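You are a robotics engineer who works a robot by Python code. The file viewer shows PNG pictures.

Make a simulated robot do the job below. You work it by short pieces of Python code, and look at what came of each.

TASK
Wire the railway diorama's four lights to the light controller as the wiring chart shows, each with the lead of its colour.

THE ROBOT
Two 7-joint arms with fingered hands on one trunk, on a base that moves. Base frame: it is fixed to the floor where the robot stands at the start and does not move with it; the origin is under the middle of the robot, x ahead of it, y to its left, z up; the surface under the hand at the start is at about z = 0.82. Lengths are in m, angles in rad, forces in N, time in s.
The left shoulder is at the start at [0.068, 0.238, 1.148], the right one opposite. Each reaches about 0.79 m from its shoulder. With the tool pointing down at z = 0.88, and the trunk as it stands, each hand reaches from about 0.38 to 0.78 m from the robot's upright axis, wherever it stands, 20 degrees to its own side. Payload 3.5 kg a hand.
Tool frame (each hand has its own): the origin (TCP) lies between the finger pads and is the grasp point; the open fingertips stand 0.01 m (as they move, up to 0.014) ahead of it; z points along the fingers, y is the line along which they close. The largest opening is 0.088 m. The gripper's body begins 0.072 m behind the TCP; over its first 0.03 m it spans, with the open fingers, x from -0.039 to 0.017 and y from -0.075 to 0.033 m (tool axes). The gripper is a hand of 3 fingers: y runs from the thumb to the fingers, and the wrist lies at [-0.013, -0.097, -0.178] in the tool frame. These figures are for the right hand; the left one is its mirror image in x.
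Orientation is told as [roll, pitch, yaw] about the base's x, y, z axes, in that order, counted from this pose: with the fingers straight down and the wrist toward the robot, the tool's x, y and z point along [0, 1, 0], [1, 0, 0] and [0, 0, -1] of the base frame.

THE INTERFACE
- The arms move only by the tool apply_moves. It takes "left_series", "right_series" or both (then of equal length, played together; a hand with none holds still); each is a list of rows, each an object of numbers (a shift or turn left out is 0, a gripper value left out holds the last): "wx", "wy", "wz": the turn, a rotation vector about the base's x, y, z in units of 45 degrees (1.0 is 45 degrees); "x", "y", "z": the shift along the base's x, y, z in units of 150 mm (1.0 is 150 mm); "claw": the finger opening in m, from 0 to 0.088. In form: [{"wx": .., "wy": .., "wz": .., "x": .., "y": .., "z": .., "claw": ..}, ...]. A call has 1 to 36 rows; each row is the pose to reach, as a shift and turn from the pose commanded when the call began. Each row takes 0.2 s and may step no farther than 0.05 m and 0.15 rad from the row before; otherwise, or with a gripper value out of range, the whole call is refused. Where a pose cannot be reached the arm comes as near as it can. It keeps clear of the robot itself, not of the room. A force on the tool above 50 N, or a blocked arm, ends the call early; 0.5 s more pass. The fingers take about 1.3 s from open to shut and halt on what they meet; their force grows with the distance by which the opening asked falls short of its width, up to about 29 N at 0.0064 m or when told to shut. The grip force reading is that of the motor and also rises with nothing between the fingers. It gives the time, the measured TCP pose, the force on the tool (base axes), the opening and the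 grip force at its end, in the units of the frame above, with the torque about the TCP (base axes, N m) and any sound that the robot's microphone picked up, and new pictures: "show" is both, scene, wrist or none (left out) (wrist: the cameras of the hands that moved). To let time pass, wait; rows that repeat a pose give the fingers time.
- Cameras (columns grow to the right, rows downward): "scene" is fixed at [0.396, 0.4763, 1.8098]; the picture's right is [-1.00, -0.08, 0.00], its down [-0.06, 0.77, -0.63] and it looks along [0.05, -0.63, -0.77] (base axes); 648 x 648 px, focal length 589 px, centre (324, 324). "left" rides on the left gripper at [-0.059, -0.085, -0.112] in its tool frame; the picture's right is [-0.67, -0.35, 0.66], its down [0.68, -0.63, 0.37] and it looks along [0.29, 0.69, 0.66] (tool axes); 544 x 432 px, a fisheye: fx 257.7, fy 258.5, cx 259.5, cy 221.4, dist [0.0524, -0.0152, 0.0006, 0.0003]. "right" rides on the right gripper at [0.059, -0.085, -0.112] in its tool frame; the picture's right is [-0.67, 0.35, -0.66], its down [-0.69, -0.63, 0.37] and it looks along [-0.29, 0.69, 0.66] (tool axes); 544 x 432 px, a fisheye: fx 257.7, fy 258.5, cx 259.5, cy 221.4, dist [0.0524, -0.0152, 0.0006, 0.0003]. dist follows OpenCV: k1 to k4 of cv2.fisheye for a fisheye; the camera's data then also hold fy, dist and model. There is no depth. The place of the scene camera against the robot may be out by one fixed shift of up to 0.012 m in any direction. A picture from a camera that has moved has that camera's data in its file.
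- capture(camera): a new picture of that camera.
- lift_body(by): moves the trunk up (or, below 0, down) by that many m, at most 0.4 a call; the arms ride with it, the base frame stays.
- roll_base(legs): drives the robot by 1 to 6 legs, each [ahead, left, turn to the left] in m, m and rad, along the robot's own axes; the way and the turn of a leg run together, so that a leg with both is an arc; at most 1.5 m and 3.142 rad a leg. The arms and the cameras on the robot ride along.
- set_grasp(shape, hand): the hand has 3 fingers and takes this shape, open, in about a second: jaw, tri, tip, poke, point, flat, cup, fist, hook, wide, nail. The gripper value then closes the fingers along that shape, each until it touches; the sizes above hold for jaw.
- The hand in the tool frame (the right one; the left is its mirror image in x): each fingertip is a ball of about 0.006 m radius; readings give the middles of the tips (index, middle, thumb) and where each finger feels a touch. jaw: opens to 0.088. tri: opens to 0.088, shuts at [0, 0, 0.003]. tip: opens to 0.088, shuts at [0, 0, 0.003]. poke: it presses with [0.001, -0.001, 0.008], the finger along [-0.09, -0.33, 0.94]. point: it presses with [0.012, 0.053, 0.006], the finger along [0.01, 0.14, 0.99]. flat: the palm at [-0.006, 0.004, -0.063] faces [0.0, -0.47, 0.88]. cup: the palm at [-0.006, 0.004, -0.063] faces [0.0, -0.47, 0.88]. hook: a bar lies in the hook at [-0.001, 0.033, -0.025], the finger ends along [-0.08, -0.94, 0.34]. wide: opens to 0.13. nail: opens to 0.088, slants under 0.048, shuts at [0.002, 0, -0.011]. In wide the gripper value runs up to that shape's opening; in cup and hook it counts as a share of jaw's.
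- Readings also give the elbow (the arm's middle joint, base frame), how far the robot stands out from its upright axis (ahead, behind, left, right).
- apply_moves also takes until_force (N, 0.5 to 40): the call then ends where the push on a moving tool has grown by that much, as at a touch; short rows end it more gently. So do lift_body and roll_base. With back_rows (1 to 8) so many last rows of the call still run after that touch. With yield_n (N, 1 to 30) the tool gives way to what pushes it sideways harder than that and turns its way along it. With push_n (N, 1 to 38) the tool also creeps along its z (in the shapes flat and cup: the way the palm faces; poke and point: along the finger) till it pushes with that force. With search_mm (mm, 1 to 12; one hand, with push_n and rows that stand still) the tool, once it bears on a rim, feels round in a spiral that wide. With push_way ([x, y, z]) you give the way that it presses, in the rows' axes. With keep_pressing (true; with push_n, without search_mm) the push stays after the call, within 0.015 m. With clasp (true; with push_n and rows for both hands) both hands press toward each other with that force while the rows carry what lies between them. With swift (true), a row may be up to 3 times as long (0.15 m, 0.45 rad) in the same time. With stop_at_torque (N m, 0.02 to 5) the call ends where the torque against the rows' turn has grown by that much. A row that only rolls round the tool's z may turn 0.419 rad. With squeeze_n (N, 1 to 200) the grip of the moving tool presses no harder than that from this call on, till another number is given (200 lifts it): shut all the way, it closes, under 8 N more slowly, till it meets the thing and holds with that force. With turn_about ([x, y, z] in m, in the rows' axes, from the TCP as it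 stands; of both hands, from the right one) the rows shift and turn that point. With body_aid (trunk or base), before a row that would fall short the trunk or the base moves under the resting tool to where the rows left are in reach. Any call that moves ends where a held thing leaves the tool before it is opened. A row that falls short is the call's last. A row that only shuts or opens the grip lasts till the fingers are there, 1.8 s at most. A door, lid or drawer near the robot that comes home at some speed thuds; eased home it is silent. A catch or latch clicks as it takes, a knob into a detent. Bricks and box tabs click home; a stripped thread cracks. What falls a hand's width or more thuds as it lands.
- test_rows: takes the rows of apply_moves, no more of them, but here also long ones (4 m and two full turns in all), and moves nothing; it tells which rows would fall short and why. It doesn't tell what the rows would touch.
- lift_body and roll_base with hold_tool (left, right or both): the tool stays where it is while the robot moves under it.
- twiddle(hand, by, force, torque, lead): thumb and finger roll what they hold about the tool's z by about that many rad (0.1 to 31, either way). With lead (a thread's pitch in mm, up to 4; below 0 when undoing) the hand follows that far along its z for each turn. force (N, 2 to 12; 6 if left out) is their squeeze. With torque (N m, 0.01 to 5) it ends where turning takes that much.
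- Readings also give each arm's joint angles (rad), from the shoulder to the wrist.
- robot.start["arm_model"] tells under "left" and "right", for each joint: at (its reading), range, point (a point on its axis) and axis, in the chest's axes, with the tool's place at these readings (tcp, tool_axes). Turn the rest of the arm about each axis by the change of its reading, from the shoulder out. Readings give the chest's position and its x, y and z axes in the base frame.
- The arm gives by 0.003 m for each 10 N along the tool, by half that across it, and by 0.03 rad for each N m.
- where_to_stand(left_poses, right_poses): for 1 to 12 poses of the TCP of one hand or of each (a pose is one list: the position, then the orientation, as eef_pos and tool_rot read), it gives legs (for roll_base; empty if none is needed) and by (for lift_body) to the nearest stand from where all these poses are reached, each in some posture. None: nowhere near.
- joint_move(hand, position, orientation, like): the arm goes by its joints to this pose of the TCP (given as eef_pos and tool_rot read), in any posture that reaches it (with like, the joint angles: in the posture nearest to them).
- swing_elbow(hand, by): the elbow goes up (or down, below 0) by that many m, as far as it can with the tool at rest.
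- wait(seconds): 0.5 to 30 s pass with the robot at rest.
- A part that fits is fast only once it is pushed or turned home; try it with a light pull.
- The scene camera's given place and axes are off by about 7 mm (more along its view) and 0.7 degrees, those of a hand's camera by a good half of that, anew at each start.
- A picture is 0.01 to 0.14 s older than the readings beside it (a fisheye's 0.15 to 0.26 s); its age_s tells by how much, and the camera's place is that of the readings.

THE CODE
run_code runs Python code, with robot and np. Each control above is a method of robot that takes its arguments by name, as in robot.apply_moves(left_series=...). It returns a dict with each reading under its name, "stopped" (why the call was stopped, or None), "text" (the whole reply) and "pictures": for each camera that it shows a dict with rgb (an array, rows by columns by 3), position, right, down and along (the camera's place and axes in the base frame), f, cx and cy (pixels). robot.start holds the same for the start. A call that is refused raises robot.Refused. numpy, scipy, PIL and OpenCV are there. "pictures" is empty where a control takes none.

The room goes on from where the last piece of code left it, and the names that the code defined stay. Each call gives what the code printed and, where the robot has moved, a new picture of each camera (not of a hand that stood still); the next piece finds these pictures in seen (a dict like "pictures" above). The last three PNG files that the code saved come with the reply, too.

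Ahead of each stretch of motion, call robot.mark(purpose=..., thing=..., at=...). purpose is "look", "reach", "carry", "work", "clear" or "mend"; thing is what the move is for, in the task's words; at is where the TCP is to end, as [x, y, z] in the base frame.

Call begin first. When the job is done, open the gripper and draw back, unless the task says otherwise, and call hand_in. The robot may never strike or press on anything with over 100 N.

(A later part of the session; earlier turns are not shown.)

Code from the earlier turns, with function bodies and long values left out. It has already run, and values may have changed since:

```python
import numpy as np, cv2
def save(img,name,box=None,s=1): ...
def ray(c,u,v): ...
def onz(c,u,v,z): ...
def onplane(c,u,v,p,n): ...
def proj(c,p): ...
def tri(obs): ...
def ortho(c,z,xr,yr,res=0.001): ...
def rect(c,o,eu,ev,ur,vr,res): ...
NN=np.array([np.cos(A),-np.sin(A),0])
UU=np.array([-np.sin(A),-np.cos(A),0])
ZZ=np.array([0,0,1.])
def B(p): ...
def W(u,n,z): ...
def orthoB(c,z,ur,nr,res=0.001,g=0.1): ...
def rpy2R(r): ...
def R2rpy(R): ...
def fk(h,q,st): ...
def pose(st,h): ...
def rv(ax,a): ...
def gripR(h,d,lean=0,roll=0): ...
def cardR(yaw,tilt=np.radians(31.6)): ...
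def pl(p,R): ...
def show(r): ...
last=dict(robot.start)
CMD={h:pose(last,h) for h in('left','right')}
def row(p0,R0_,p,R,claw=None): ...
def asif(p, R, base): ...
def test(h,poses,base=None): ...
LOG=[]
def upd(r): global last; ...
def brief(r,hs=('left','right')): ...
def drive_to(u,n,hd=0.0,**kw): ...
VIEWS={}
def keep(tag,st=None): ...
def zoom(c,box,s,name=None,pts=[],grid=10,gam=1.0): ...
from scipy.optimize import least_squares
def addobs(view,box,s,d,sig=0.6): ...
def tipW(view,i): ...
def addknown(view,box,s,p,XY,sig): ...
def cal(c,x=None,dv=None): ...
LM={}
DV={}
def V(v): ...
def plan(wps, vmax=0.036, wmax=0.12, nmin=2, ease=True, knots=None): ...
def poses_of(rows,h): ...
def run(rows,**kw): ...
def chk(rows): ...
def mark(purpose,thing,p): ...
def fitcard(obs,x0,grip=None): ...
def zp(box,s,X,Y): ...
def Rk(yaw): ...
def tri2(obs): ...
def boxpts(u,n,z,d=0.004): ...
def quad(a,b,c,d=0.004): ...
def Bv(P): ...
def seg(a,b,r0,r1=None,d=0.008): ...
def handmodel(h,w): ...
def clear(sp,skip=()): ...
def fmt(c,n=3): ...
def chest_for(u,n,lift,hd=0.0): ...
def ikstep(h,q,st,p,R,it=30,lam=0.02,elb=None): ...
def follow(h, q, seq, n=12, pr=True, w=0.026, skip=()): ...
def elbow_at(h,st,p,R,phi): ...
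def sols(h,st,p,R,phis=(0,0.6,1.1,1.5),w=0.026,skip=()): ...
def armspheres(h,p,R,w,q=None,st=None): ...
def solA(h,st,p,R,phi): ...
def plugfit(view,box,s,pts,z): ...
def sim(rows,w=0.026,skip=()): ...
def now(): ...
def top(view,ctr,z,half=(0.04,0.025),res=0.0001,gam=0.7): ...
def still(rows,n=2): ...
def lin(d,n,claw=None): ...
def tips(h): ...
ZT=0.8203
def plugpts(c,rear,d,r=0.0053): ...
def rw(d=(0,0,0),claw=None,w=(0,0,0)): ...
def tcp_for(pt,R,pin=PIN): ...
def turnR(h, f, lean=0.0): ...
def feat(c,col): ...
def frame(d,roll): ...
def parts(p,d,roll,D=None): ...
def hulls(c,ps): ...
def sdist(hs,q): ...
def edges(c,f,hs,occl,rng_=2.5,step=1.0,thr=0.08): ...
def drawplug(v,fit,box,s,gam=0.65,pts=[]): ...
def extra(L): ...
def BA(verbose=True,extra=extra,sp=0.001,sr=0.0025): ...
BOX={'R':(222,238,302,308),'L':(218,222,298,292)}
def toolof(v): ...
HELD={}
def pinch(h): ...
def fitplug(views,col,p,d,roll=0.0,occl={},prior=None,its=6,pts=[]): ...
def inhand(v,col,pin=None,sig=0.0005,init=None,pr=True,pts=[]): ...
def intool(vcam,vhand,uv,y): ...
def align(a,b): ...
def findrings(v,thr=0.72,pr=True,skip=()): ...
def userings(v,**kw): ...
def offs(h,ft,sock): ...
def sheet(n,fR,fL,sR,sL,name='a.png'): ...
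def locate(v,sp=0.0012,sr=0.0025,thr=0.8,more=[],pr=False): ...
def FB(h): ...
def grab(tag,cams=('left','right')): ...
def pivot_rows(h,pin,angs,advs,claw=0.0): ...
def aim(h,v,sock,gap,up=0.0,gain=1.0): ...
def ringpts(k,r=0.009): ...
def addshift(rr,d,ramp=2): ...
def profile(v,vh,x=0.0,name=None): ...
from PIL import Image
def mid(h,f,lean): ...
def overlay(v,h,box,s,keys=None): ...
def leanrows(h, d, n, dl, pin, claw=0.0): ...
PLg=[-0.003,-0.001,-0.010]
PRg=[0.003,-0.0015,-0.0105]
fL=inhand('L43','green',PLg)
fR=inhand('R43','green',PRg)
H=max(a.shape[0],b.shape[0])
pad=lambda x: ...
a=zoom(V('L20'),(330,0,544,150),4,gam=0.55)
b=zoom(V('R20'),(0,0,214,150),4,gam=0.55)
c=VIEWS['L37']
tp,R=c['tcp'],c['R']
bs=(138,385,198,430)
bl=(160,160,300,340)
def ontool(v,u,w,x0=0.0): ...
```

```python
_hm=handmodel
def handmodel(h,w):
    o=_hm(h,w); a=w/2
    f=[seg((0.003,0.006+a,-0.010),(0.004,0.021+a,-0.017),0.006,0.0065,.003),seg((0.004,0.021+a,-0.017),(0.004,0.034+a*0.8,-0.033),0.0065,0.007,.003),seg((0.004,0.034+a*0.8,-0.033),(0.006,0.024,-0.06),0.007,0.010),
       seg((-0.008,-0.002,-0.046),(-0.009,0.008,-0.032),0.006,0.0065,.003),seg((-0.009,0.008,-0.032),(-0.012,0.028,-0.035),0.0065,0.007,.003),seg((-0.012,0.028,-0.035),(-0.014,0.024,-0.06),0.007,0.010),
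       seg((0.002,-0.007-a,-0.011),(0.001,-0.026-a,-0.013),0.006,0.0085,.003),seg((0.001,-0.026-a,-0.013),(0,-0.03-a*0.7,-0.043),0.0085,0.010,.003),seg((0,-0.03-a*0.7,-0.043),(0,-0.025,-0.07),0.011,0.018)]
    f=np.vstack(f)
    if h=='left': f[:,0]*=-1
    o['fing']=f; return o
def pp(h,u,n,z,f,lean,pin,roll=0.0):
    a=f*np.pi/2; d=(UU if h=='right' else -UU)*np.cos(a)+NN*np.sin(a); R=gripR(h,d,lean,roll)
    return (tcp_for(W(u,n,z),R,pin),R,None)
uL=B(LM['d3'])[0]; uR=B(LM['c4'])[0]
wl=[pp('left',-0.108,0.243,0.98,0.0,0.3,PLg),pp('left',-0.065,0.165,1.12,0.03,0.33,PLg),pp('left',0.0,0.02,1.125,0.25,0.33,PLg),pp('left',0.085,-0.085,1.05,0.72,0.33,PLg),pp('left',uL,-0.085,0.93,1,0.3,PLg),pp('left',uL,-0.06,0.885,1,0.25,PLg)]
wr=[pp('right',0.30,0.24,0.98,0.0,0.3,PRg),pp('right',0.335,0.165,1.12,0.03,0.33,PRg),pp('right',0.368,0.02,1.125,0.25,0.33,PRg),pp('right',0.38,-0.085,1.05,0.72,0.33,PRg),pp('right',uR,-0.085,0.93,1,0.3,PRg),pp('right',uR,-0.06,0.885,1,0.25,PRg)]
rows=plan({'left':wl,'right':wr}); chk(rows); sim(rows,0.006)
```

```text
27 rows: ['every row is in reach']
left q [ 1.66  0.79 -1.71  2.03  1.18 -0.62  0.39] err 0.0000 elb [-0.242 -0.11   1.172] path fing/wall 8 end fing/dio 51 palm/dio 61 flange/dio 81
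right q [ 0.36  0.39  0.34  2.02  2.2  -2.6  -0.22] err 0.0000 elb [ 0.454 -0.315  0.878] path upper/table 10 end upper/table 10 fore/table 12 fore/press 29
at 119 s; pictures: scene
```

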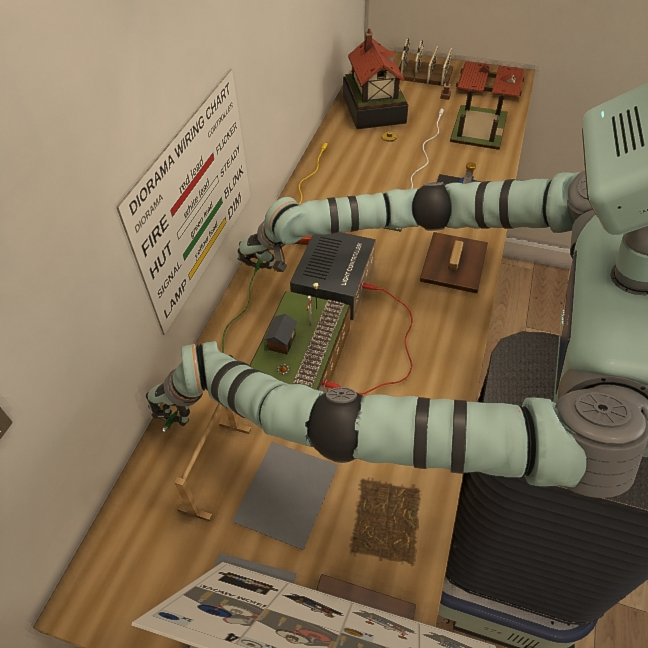

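```python
def simq(rows,h,q,w=0.006,st=None):
    st=st or last; worst=[]; qs=[]
    for p,R in poses_of(rows,h):
        q,ep,er,el=ikstep(h,q,st,p,R,8); c=clear(armspheres(h,p,R,w,q,st)); worst.append([x for x in c if x[1]!='fing'][0]); qs.append(q)
    qs=np.array(qs)
    print(h,'q',np.round(q,2),'q6 range',np.round([qs[:,5].min(),qs[:,5].max()],2),'err %.4f'%ep,'elb',np.round(B(el),3),'path',fmt(sorted(worst),1),'end',fmt(c)); return q
p,R=CMD['right']
for phi in (-0.6,-0.3,0,0.3,0.6,0.9):
    q,ep,er,el=ikstep('right',last['right_joint angles'],last,p,R,60,elb=elbow_at('right',last,p,R,phi)); q,ep,er,el=ikstep('right',q,last,p,R,10)
    print(phi,np.round(q,2),np.round(B(el),3)); simq(rows,'right',q)
```

```text
-0.6 [ 1.25  0.41 -0.7   0.75  0.84 -1.29  0.83] [ 0.371 -0.115  1.043]
right q [ 0.39  0.32  0.39  2.02  2.31 -2.8  -0.08] q6 range [-2.8  -1.34] err 0.0000 elb [ 0.434 -0.308  0.873] path upper/table 5 end upper/table 5 fore/table 7 fore/press 22
-0.3 [ 1.33  0.48 -0.99  0.75  1.03 -1.21  0.92] [ 0.381 -0.109  1.065]
right q [ 0.28  1.04 -0.1   2.01  2.02 -1.56 -0.68] q6 range [-2.07 -1.26] err 0.0000 elb [ 0.592 -0.342  0.991] path palm/wall 21 end fing/ctl 51 fing/press 55 palm/ctl 62
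0 [ 1.42  0.53 -1.28  0.76  1.22 -1.11  0.98] [ 0.384 -0.104  1.088]
right q [ 1.06  1.62 -1.3   2.05  2.29 -0.7  -1.18] q6 range [-1.79 -0.67] err 0.0000 elb [ 0.62  -0.3    1.177] path palm/wall 21 end fing/ctl 51 fing/press 55 palm/ctl 62
0.3 [ 1.52  0.54 -1.58  0.76  1.4  -1.    1.01] [ 0.38  -0.098  1.112]
right q [ 1.44  1.62 -1.76  2.05  2.41 -0.58 -1.35] q6 range [-1.56 -0.58] err 0.0000 elb [ 0.611 -0.286  1.206] path palm/wall 21 end fing/ctl 51 fing/press 55 palm/ctl 62
0.6 [ 1.62  0.53 -1.87  0.76  1.6  -0.87  1.03] [ 0.369 -0.094  1.133]
right q [ 1.73  1.58 -2.11  2.04  2.58 -0.5  -1.54] q6 range [-1.34 -0.5 ] err 0.0000 elb [ 0.6   -0.273  1.229] path palm/wall 21 end fing/ctl 51 fing/press 55 palm/ctl 62
0.9 [ 1.72  0.48 -2.17  0.75  1.82 -0.74  1.  ] [ 0.352 -0.092  1.151]
right q [ 1.91  1.53 -2.34  2.03  2.77 -0.44 -1.73] q6 range [-1.1  -0.44] err 0.0000 elb [ 0.59  -0.262  1.247] path palm/wall 21 end fing/ctl 51 fing/press 55 palm/ctl 62
at 119 s; pictures: none, as the robot has not moved
```

```python
r=upd(robot.swing_elbow(hand='right',by=0.04)); LOG.append(r['text']); brief(r,['right'])
rows=plan({'left':wl,'right':wr}); chk(rows); simq(rows,'right',last['right_joint angles']); simq(rows,'left',last['left_joint angles'])
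```

```text
t 119.9 stopped: None | base [ 0.096  -0.4696] -0.003 chest [-0.0066, -0.0956, 1.1444]
  right B [0.2988 0.2477 0.8482] rot [-0.211, 0.023, -0.238] F [0.1, 0.2, -0.1] T [0.01, 0.01, 0.02] w 0.0054 g 5.9 elb [ 0.3906 -0.1059  1.0838] q [1.396, 0.539, -1.215, 0.796, 1.175, -1.155, 0.988]
27 rows: ['every row is in reach']
right q [ 0.95  1.61 -1.16  2.04  2.26 -0.74 -1.14] q6 range [-1.85 -0.7 ] err 0.0000 elb [ 0.622 -0.304  1.166] path palm/wall 21 end fing/ctl 51 fing/press 55 palm/ctl 62
left q [ 1.66  0.79 -1.7   2.03  1.19 -0.62  0.39] q6 range [-1.46 -0.62] err 0.0000 elb [-0.242 -0.111  1.171] path palm/wall 17 end fing/dio 51 palm/dio 61 flange/dio 81
at 120 s; pictures: scene
```

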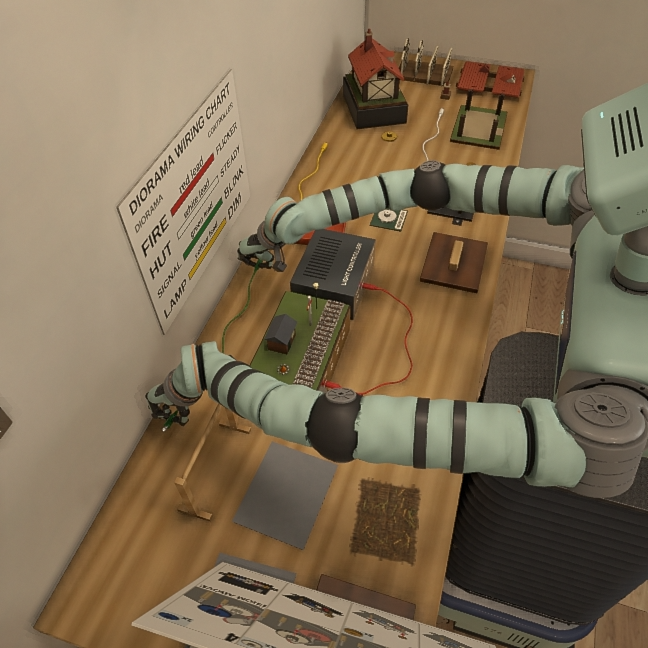

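```python
mark('carry','green lead',wr[-1][0])
r=run(rows); tips('left'); tips('right'); now()
grab('45')
for v in ('L45','R45'): locate(v,pr=True)
fL=inhand('L45','green',PLg); fR=inhand('R45','green',PRg)
offs('left',fL,'d3'); offs('right',fR,'c4'); sheet('45',fR,fL,'c4','d3')
```

```text
t 126.4 stopped: None | base [ 0.096  -0.4696] -0.003 chest [-0.0098, -0.0969, 1.1471]
  left B [ 0.1155 -0.0528  0.8762] rot [0.258, 0.004, -1.808] F [0.1, 0.4, 0.9] T [-0.01, -0.03, -0.01] w 0.004 g 6.0 elb [-0.2399 -0.1129  1.1741] q [1.658, 0.794, -1.714, 2.03, 1.171, -0.614, 0.394]
  right B [ 0.3788 -0.0527  0.8744] rot [-0.25, -0.005, 1.342] F [0.3, 0.2, 0.1] T [0.0, 0.02, 0.02] w 0.0039 g 6.5 elb [ 0.621  -0.3028  1.1733] q [1.004, 1.609, -1.236, 2.044, 2.281, -0.717, -1.178]
  >> left joints allow a turn about the tool's z of: [0.0, -2.269]
  >> right joints allow a turn about the tool's z of: [0.349, -3.84]
   left tips [[-0.0028, 0.0075, -0.0096], [0.0073, -0.0019, -0.0489], [-0.0032, -0.0109, -0.0112]] touch [[-0.003, 0.0036, -0.009], None, [-0.0025, -0.0067, -0.0079]]
   right tips [[0.003, 0.0062, -0.0116], [-0.0072, -0.0019, -0.0486], [0.0033, -0.0121, -0.0107]] touch [[0.002, 0.0029, -0.0084], None, [0.0021, -0.0073, -0.0081]]
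left fing/dio 49 palm/dio 60 flange/dio 80
right fing/ctl 49 fing/press 55 palm/ctl 60
L45 d1 score 0.74 du 0.0 dz -0.0 [285.6 418. ]
L45 d2 score 0.93 du 0.0 dz -0.0 [262.5 364.5]
L45 c3 score 0.93 du -0.2 dz -0.0 [192.2 172.5]
L45 c4 score 0.94 du 0.0 dz -0.0 [188.1 159.9]
L45 ['d2', 'c3', 'c4'] dv [-0.9  2.2  1.  -1.5  0.2 -1.1] res [ 0.   0.1 -0.  -0.1 -0.  -0. ]
R45 d1 score 0.63 du 1.0 dz -0.0 [334.7 143. ]
R45 d2 score 0.93 du -0.2 dz -0.3 [332.  152.3]
R45 d3 score 0.94 du -0.2 dz -0.0 [329.  163.4]
R45 d4 score 0.95 du 0.0 dz 0.2 [325.4 176.8]
R45 ['d2', 'd3', 'd4'] dv [ 0.5 -0.2  0.7  1.4 -0.5 -0.8] res [ 0.2 -0.   0.   0.  -0.1 -0. ]
L45 rear [-10.4  -3.   -7.8] dir [ 0.998 -0.001 -0.069] tip [ 23.7  -3.  -10.2] roll 0.28 rms 0.50 n 94 | B dir [0.006 0.947 0.321] B tip [ 0.1107 -0.0337  0.8931]
R45 rear [14.  -2.4 -9.2] dir [-0.999 -0.011 -0.045] tip [-20.1  -2.8 -10.7] roll -0.36 rms 0.47 n 96 | B dir [0.011 0.957 0.291] B tip [ 0.3817 -0.0354  0.8905]
left tip - socket (u,n,z) mm [ -3.1 -38.4  33.7] dir [0.006 0.321]
right tip - socket (u,n,z) mm [  2.6 -41.   31.1] dir [0.011 0.291]
boxes (161, 97, 211, 141) (307, 101, 357, 145)
at 126 s; pictures: scene, right, left, a.png
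```

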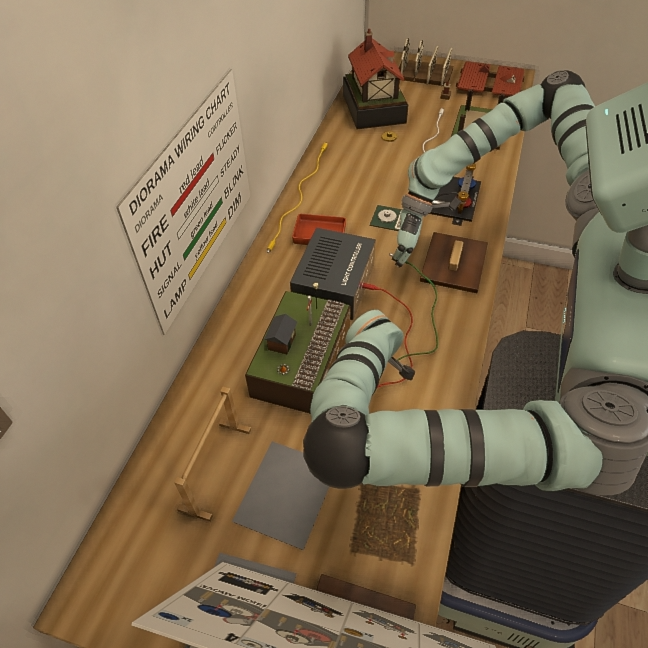

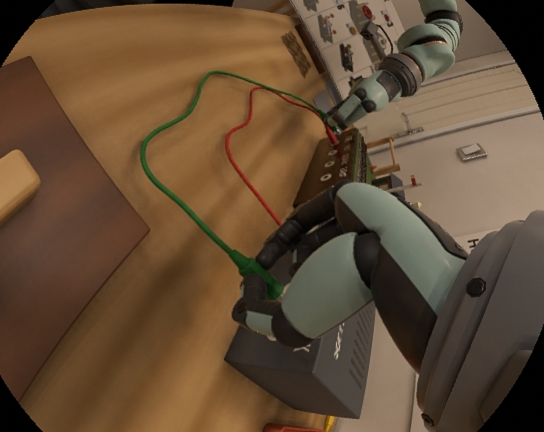

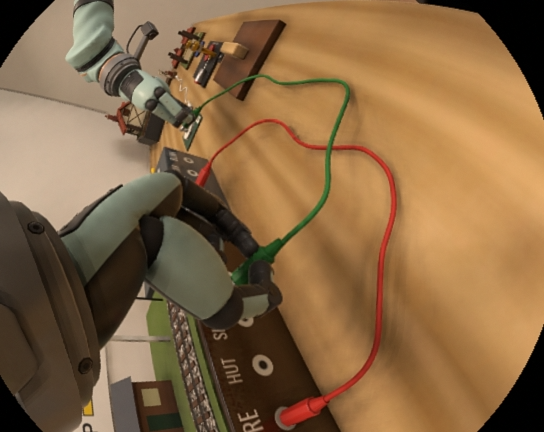

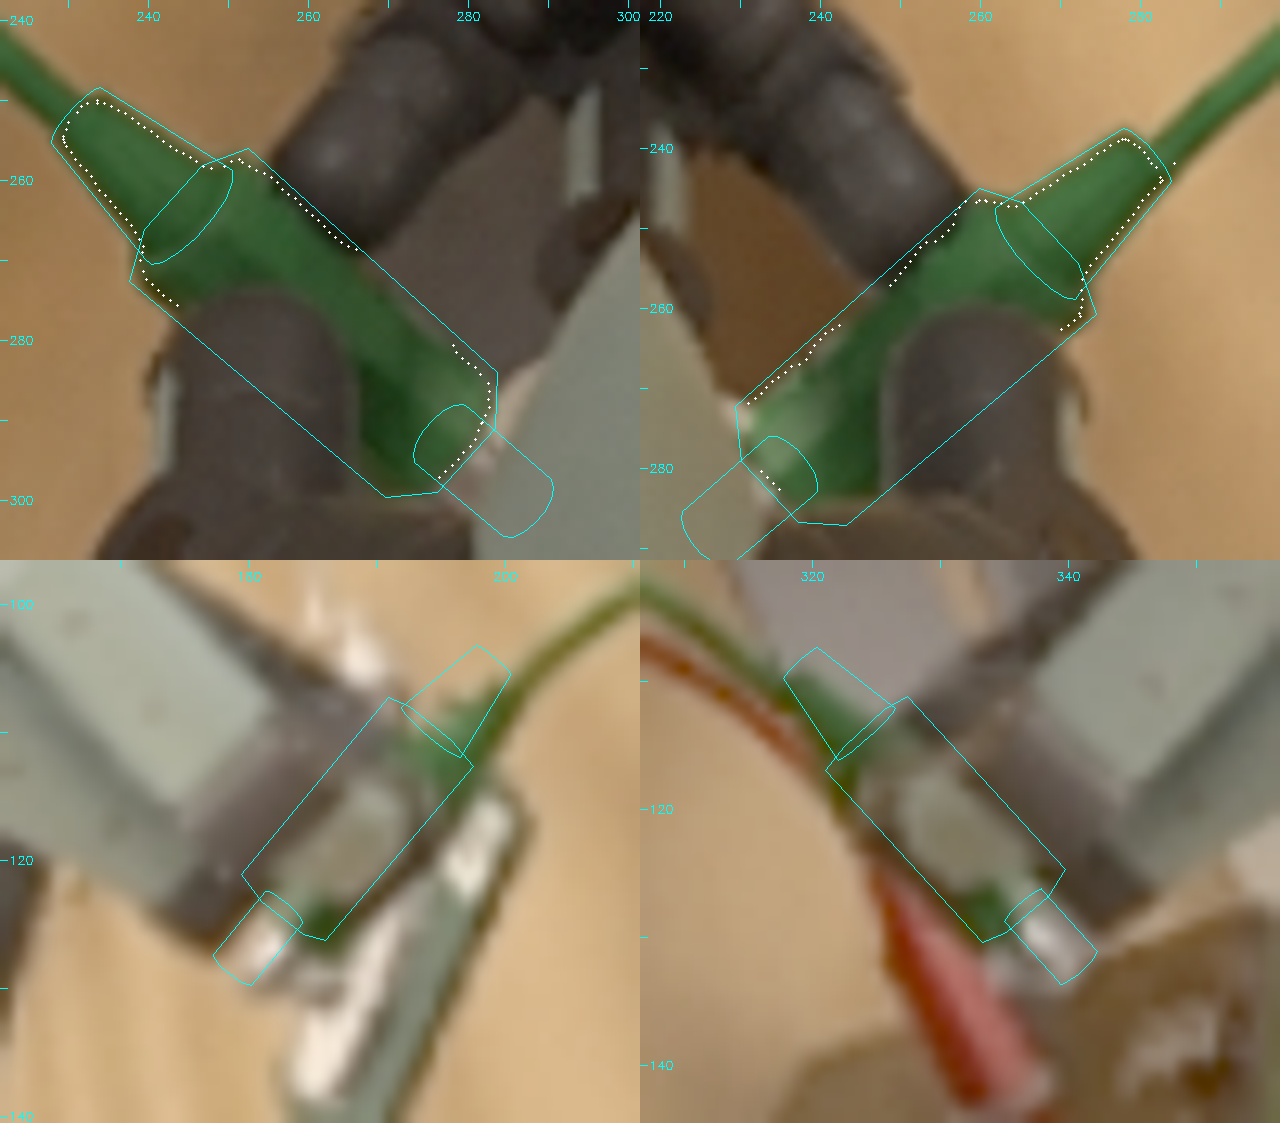

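```python
HELD['right']=(HELD['right'][0]+np.array([-0.0012,0.001,0.0012]),HELD['right'][1])
pl,Rl=aim('left','L45','d3',0.007,up=0.08); pr_,Rr=aim('right','R45','c4',0.007,up=0.08)
rows=plan({'left':[(pl,Rl,None)],'right':[(pr_,Rr,None)]},vmax=0.012,wmax=0.06); sim(rows,0.004)
mark('carry','green lead',pr_)
r=run(rows); tips('left'); tips('right')
grab('46')
for v in ('L46','R46'): locate(v,pr=True)
fL=inhand('L46','green',pinch('left')); fR=inhand('R46','green',pinch('right'))
offs('left',fL,'d3'); offs('right',fR,'c4'); sheet('46',fR,fL,'c4','d3')
```

```text
left q [ 1.64  0.69 -1.75  1.68  2.02 -0.55 -0.35] err 0.0000 elb [-0.215 -0.105  1.16 ] path fing/dio 7 end fing/dio 7 palm/dio 8 flange/dio 30
right q [ 1.09  1.38 -1.29  1.71  2.47 -1.04 -1.09] err 0.0000 elb [ 0.599 -0.25   1.137] path fing/ctl 8 end fing/ctl 8 palm/ctl 10 flange/ctl 46
t 128.1 stopped: None | base [ 0.096  -0.4696] -0.003 chest [-0.0078, -0.0963, 1.1449]
  left B [ 0.1157 -0.0248  0.8497] rot [0.005, 0.001, -1.801] F [0.1, -1.4, -0.7] T [-0.02, -0.01, -0.03] w 0.0039 g 6.2 elb [-0.2191 -0.1022  1.1627] q [1.658, 0.712, -1.752, 1.712, 2.007, -0.548, -0.328]
  right B [ 0.3771 -0.0253  0.8488] rot [-0.036, -0.005, 1.354] F [0.2, -0.6, -0.4] T [-0.01, -0.03, -0.01] w 0.0039 g 6.2 elb [ 0.6021 -0.2505  1.1385] q [1.089, 1.407, -1.271, 1.754, 2.459, -1.03, -1.077]
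  >> left joints allow a turn about the tool's z of: [4.014, 0.0]
  >> right joints allow a turn about the tool's z of: [0.524, -3.491]
   left tips [[-0.0028, 0.0075, -0.0096], [0.0073, -0.0019, -0.0489], [-0.0032, -0.0109, -0.0112]] touch [[-0.0036, 0.0045, -0.0096], None, [-0.0028, -0.0063, -0.0067]]
   right tips [[0.003, 0.0062, -0.0116], [-0.0072, -0.0019, -0.0486], [0.0033, -0.0121, -0.0107]] touch [[0.002, 0.0037, -0.0081], None, [0.0021, -0.0081, -0.0081]]
L46 d2 score 0.91 du 0.0 dz -0.0 [240.5 351.6]
L46 c1 score 0.86 du 0.8 dz -0.0 [185.2 173.9]
L46 c3 score 0.85 du -0.7 dz 0.5 [177.2 144.1]
L46 c4 score 0.82 du 0.0 dz -0.8 [175.2 133.5]
L46 ['d2', 'c1', 'c3', 'c4'] dv [ 0.5  2.2 -0.2 -1.9  0.4 -1.1] res [-0.   0.   0.   0.3  0.2 -0.1 -0.5 -0.3]
R46 d4 score 0.94 du 0.0 dz -0.0 [340.  150.6]
R46 ['d4'] dv [ 0.4 -0.4 -0.5 -0.4  0.2 -0.4] res [-0.  0.]
L46 rear [-10.7  -1.5  -7.4] dir [ 0.999  0.007 -0.034] tip [23.5 -1.3 -8.6] roll 0.65 rms 0.46 n 105 | B dir [0.006 0.999 0.039] B tip [ 0.1121 -0.0014  0.8582]
R46 rear [11.  -1.3 -8.4] dir [-0.999 -0.022 -0.028] tip [-23.2  -2.   -9.3] roll -0.08 rms 0.36 n 116 | B dir [0.008 0.998 0.064] B tip [ 0.3791 -0.002   0.8585]
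left tip - socket (u,n,z) mm [-1.8 -6.1 -1.2] dir [0.006 0.039]
right tip - socket (u,n,z) mm [ 0.1 -7.6 -0.9] dir [0.008 0.064]
boxes (161, 98, 211, 142) (307, 103, 357, 147)
at 128 s; pictures: scene, right, left, a.png
```

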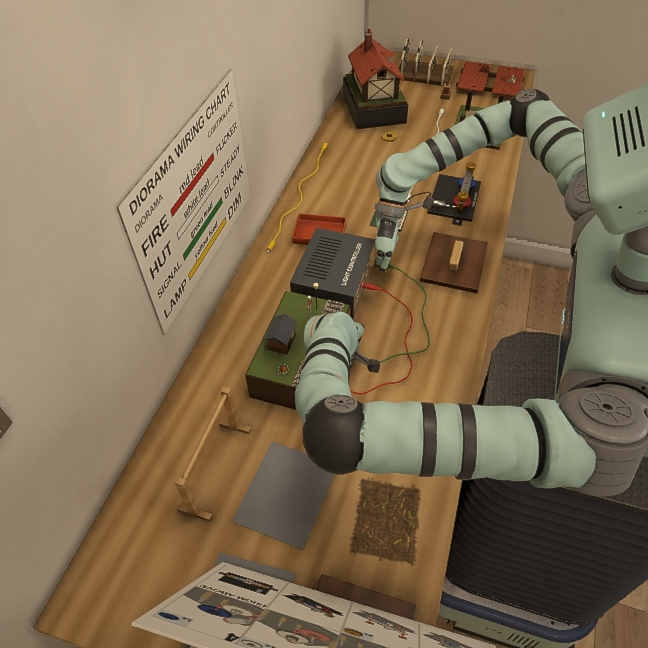

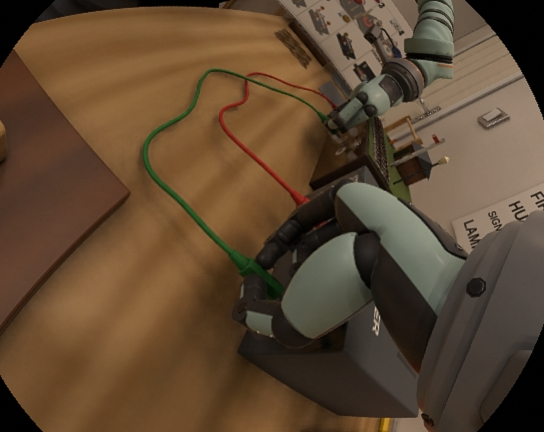

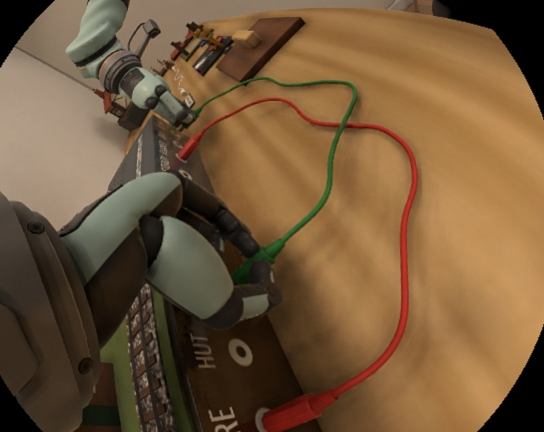

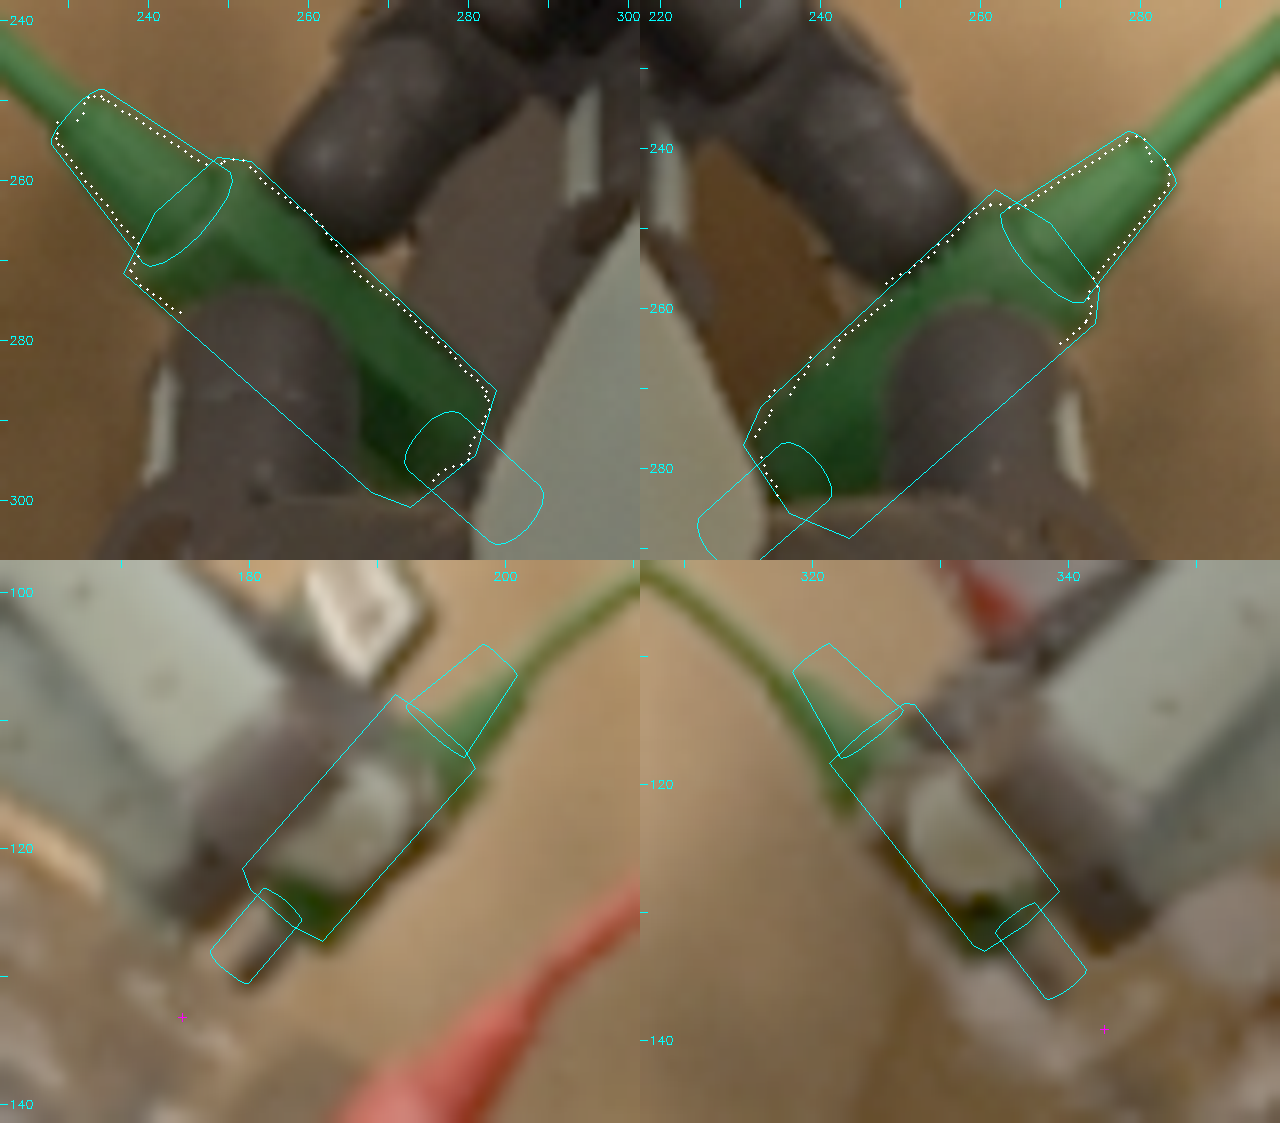

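```python
for v in ('L35','R35'): userings(v,thr=0.8)
for v in ('L45','R45'): userings(v,thr=0.85,pr=False)
print({k:np.round(B(p),4) for k,p in LM.items()})
cr=W(0.408,0.0055,ZT); ct=W(0.408,0.0055,0.90)
ims=[];bxs={}
for v in ('R35','R45','R46'):
    u,w=proj(V(v),cr); bx=(int(u)-20,min(int(w)-20,392),int(u)+20,min(int(w)-20,392)+40); bxs[v]=bx
    ims.append(zoom(V(v),bx,11,gam=0.55,pts=[cr]))
print(bxs)
Image.fromarray(np.hstack(ims)).save('a.png')
zoom(V('R46'),(200,160,440,432),4,'b.png',gam=0.55,pts=[cr,ct,LM['c1'],LM['c2'],LM['c3'],LM['c4'],LM['cBFL']])
```

```text
L35 d1 score 0.65 du 1.5 dz 2.5 [292.1 293.1]
L35 d2 score 0.94 du 1.3 dz 3.0 [268.8 257.5]
L35 d3 score 0.80 du 1.3 dz 2.2 [251.1 228.9]
L35 d4 score 0.96 du 0.8 dz 3.0 [236.1 206.2]
L35 c1 score 0.94 du -1.2 dz 3.2 [210.6 165.5]
L35 c3 score 0.92 du -1.5 dz 3.5 [197.9 145.6]
L35 c4 score 0.92 du -2.5 dz 3.2 [193.4 138.1]
R35 d1 score 0.64 du -3.7 dz -2.3 [299.5 146.5]
R35 d2 score 0.94 du -4.5 dz -2.3 [293.7 158.7]
R35 d3 score 0.96 du -3.2 dz -2.0 [286.6 174. ]
R35 d4 score 0.97 du -2.7 dz -1.8 [278.  192.5]
R35 c1 score 0.91 du -0.7 dz -1.0 [244.  265.1]
R35 c3 score 0.89 du 0.3 dz -1.0 [202.5 352.5]
R35 c4 score 0.89 du 0.8 dz -0.8 [177.4 405.4]
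{'brBR': array([-0.2887, -0.0928,  0.8324]), 'cTBL': array([0.2302, 0.143 , 0.8969]), 'cTBR': array([0.4096, 0.1457, 0.8921]), 'cTFL': array([0.2318, 0.0057, 0.8954]), 'cTFR': array([0.41  , 0.0071, 0.8935]), 'chBL': array([-0.0012,  0.3037,  0.9403]), 'chBR': array([0.4175, 0.3038, 0.9412]), 'dBFL': array([-0.0134,  0.0047,  0.8208]), 'dTBL': array([-0.0142,  0.1416,  0.8976]), 'dTBR': array([0.2031, 0.1435, 0.8955]), 'dTFL': array([-0.0131,  0.0064,  0.8998]), 'fire': array([0.0147, 0.0779, 0.903 ]), 'greenL': array([-0.1467,  0.2556,  0.826 ]), 'greenR': array([0.3182, 0.2467, 0.826 ]), 'kBL': array([-0.0623,  0.004 ,  0.823 ]), 'kTL': array([-0.0645, -0.0355,  1.0841]), 'kTR': array([ 0.3547, -0.0658,  1.0836]), 'lamp': array([0.1745, 0.0668, 0.9682]), 'm1BL': array([-0.2501,  0.0768,  0.8211]), 'm1BR': array([-0.0917,  0.0668,  0.8214]), 'm1FL': array([-0.2585, -0.0515,  0.8214]), 'm1FR': array([-0.0994, -0.0609,  0.821 ]), 'm2BL': array([-0.4652,  0.0687,  0.8184]), 'm2BR': array([-0.3032,  0.0764,  0.8211]), 'm2FR': array([-0.2968, -0.0529,  0.8209]), 'rackL': array([-0.256 ,  0.1428,  0.9484]), 'rackR': array([-0.0846,  0.1428,  0.9494]), 'redL': array([-0.3916,  0.211 ,  0.8258]), 'redR': array([0.0741, 0.2137, 0.8259]), 'sig': array([0.131 , 0.0647, 0.9807]), 'wBL': array([0.5341, 0.0497, 0.8212]), 'wBR': array([0.6136, 0.0505, 0.8214]), 'yelL': array([0.3687, 0.2533, 0.8257]), 'kBR': array([ 0.3561, -0.026 ,  0.8212]), 'wFL': array([ 0.5348, -0.0278,  0.8213]), 'wFR': array([ 0.6144, -0.0272,  0.8212]), 'whL': array([ 0.6351, -0.0178,  0.8258]), 'd1': array([0.0337, 0.0044, 0.8594]), 'c1': array([0.2591, 0.0049, 0.8594]), 'd2': array([0.0738, 0.0046, 0.8594]), 'c2': array([0.2991, 0.0051, 0.8594]), 'd3': array([0.1138, 0.0047, 0.8594]), 'c3': array([0.3391, 0.0054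, 0.8594]), 'd4': array([0.1539, 0.0048, 0.8594]), 'c4': array([0.3791, 0.0057, 0.8594]), 'cBFL': array([0.2316, 0.0051, 0.8209]), 'cBFR': array([0.4066, 0.0059, 0.8205]), 'dBFR': array([0.2022, 0.0052, 0.8208]), 'chim': array([1.0816, 0.209 , 1.0393]), 'hBL': array([0.9348, 0.1966, 0.8184]), 'dG': array([-0.013 ,  0.0031,  0.9015]), 'dB': array([-0.0131,  0.005 ,  0.8206])}
{'R35': (106, 392, 146, 432), 'R45': (202, 337, 242, 377), 'R46': (214, 331, 254, 371)}
at 128 s; pictures: a.png, b.png
```

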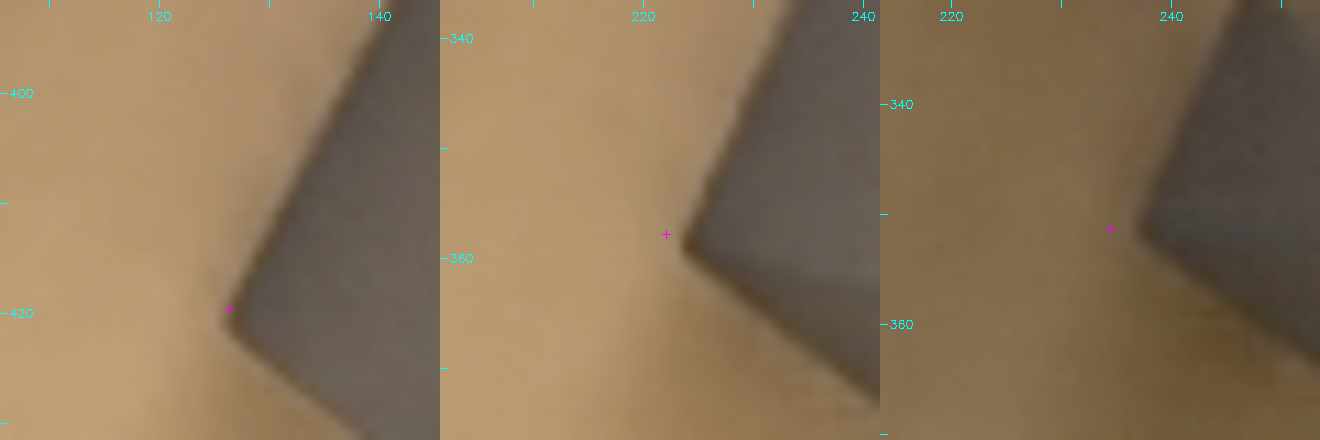

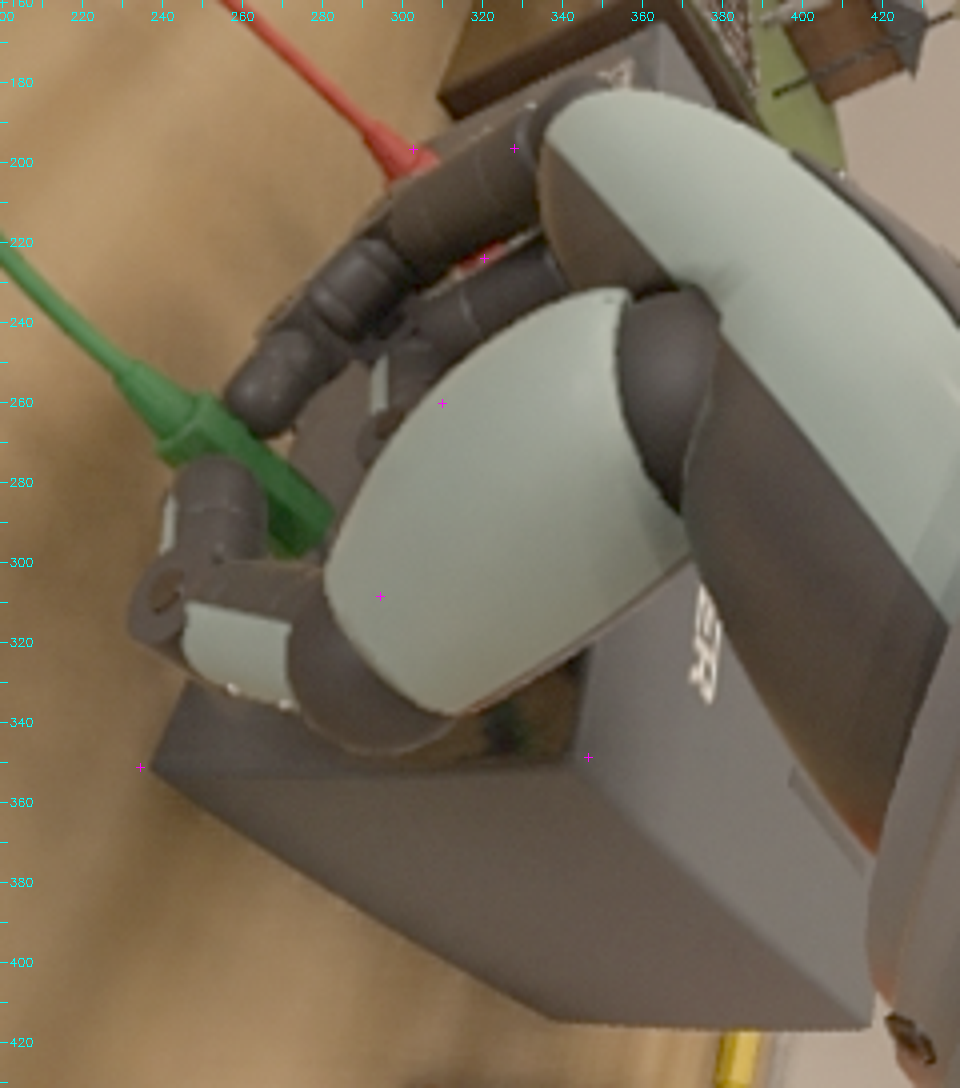

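```python
P={'cTFR2':W(0.4066,0.0059,0.8985),'cTFL2':W(0.2316,0.005,0.8985),'dBFR':LM['dBFR'],'cBBR':W(0.4066,0.143,ZT)}
rowsim=[];BX={}
for v in ('R35','R45','R46'):
    ims=[]
    for k,p in P.items():
        u,w=proj(V(v),p); bx=(int(u)-14,int(w)-14,int(u)+14,int(w)+14); BX[v,k]=bx
        ims.append(zoom(V(v),bx,11,gam=0.55,pts=[p],grid=5))
    rowsim.append(np.hstack(ims))
print(BX)
Image.fromarray(np.vstack(rowsim)).save('a.png')
```

```text
{('R35', 'cTFR2'): (193, 455, 221, 483), ('R35', 'cTFL2'): (280, 225, 308, 253), ('R35', 'dBFR'): (220, 212, 248, 240), ('R35', 'cBBR'): (211, 436, 239, 464), ('R45', 'cTFR2'): (300, 355, 328, 383), ('R45', 'cTFL2'): (334, 189, 362, 217), ('R45', 'dBFR'): (278, 189, 306, 217), ('R45', 'cBBR'): (279, 393, 307, 421), ('R46', 'cTFR2'): (330, 332, 358, 360), ('R46', 'cTFL2'): (351, 150, 379, 178), ('R46', 'dBFR'): (294, 169, 322, 197), ('R46', 'cBBR'): (323, 399, 351, 427)}
at 128 s; pictures: a.png
```

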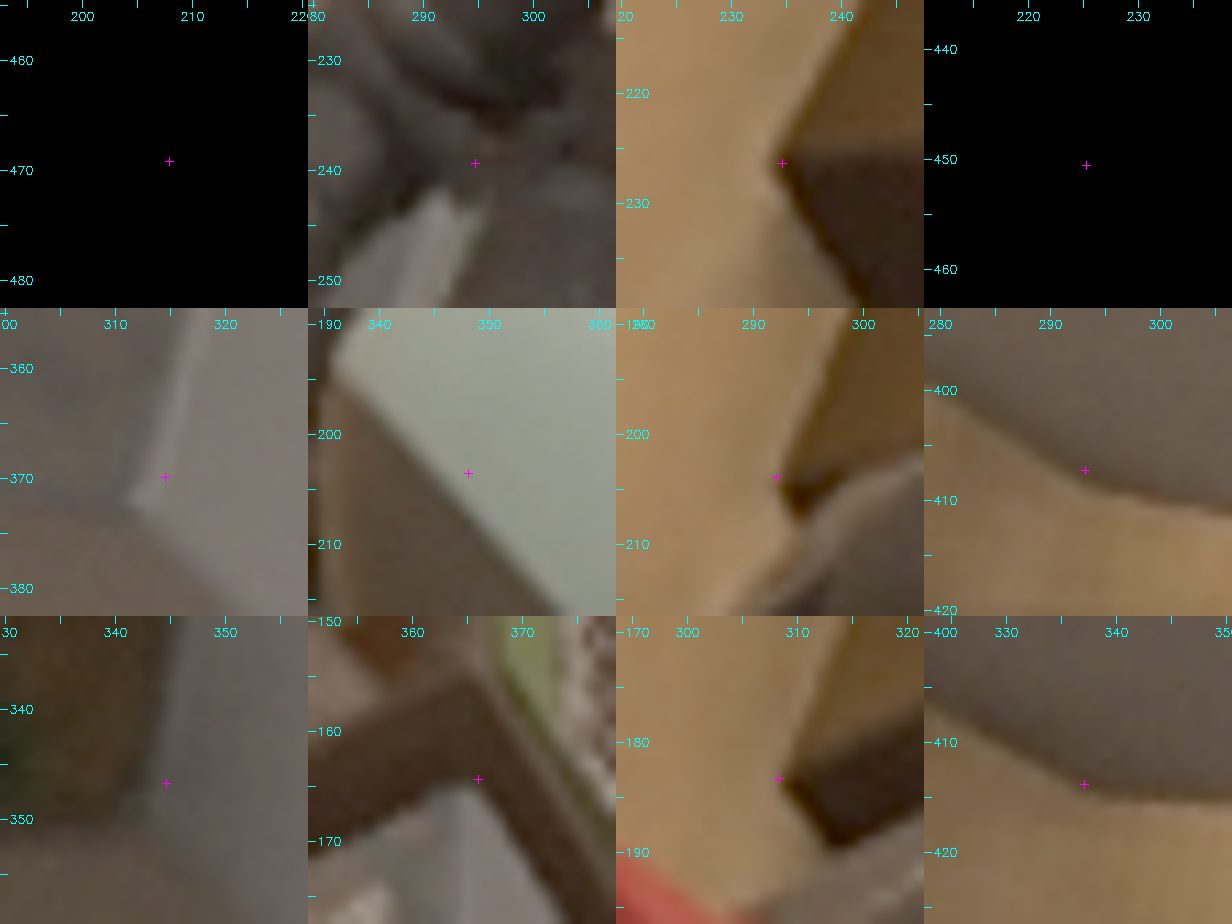

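```python
ob={'R35':[('cBFR',126.0,421.0,.4),('dBFR',233.2,226.3,.4)],
    'R45':[('cBFR',223.4,359.0,.4),('dBFR',292.2,204.5,.5),('cTFR2',311.8,373.0,.7),('cBBR',293,408.8,1.0)],
    'R46':[('cBFR',236.6,351.3,.4),('dBFR',308.5,183.5,.4),('cTFR2',343,351,.9),('cTFL2',364.7,165.0,.5),('cBBR',338,415,1.0)]}
for v in ob:
    for k,uv in findrings(v,thr=0.85,pr=False).items(): ob[v].append((k,uv[0],uv[1],0.25))
def lms(y):
    uR_,zt,nb,uL_,nf,zb=y
    return {'cBFR':W(uR_,nf,zb),'cTFR2':W(uR_,nf,zt),'cBBR':W(uR_,nb,zb),'cTFL2':W(uL_,0.0049,zt)}
y0=np.array([0.4066,0.8985,0.143,0.2316,0.0059,ZT+0.0002])
def f(x):
    L={**LM,**lms(x[18:])}; res=[]
    for i,v in enumerate(ob):
        c=cal(VIEWS[v],None,x[6*i:6*i+6])
        res+=[(proj(c,L[k])-[u,w])/s for k,u,w,s in ob[v]]+[x[6*i:6*i+6]/np.array([.0012]*3+[.003]*3)]
    res.append((x[18:]-y0)/np.array([.002,.003,.003,.001,.0005,.0005]))
    return np.concatenate(res)
s=least_squares(f,np.r_[np.zeros(18),y0],loss='soft_l1',x_scale=1e-3)
print(np.round(s.x[:18].reshape(3,6)*1000,1),np.round(s.x[18:],4)); print(np.round(s.fun,1))
for i,v in enumerate(ob): DV[v]=s.x[6*i:6*i+6]
LM.update(lms(s.x[18:]))
fR=inhand('R46','green',pinch('right')); offs('right',fR,'c4'); offs('left',fL,'d3'); sheet('46',fR,fL,'c4','d3')
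```

```text
[[ 1.7  0.3 -0.4  2.2 -0.3 -2.2]
 [ 0.2  0.4  0.7  1.2 -0.3 -2.5]
 [-0.2 -0.6 -0.6  0.4 -0.3 -1.5]] [0.408  0.8971 0.1432 0.2317 0.0062 0.8209]
[ 0.  -0.2  1.1 -1.9  0.2  0.4  0.3 -0.1 -0.2  0.5 -1.  -0.1  0.2  0.3  0.  -0.1  1.4  0.3 -0.3  0.7 -0.1 -0.7 -0.5  0.1 -0.2 -0.8  0.5 -0.4  0.4 -0.   0.7
 -0.1  0.1  0.3 -0.4  0.4  0.2  0.3  0.6  0.4 -0.1 -0.8 -0.1  1.   0.  -0.6 -0.6 -1.6  0.  -0.1 -0.2 -0.1  0.2  0.4 -0.1 -0.5 -0.5  0.1 -0.1 -0.5  0.7 -0.5
  0.1  0.1  0.6  0.7]
R46 rear [11.  -1.2 -8.3] dir [-0.999 -0.027 -0.036] tip [-23.2  -2.1  -9.5] roll -0.10 rms 0.39 n 120 | B dir [0.014 0.997 0.072] B tip [ 0.3796 -0.0025  0.8585]
right tip - socket (u,n,z) mm [ 0.6 -8.1 -0.9] dir [0.014 0.072]
left tip - socket (u,n,z) mm [-1.8 -6.1 -1.2] dir [0.006 0.039]
boxes (161, 97, 211, 141) (307, 103, 357, 147)
at 128 s; pictures: a.png
```

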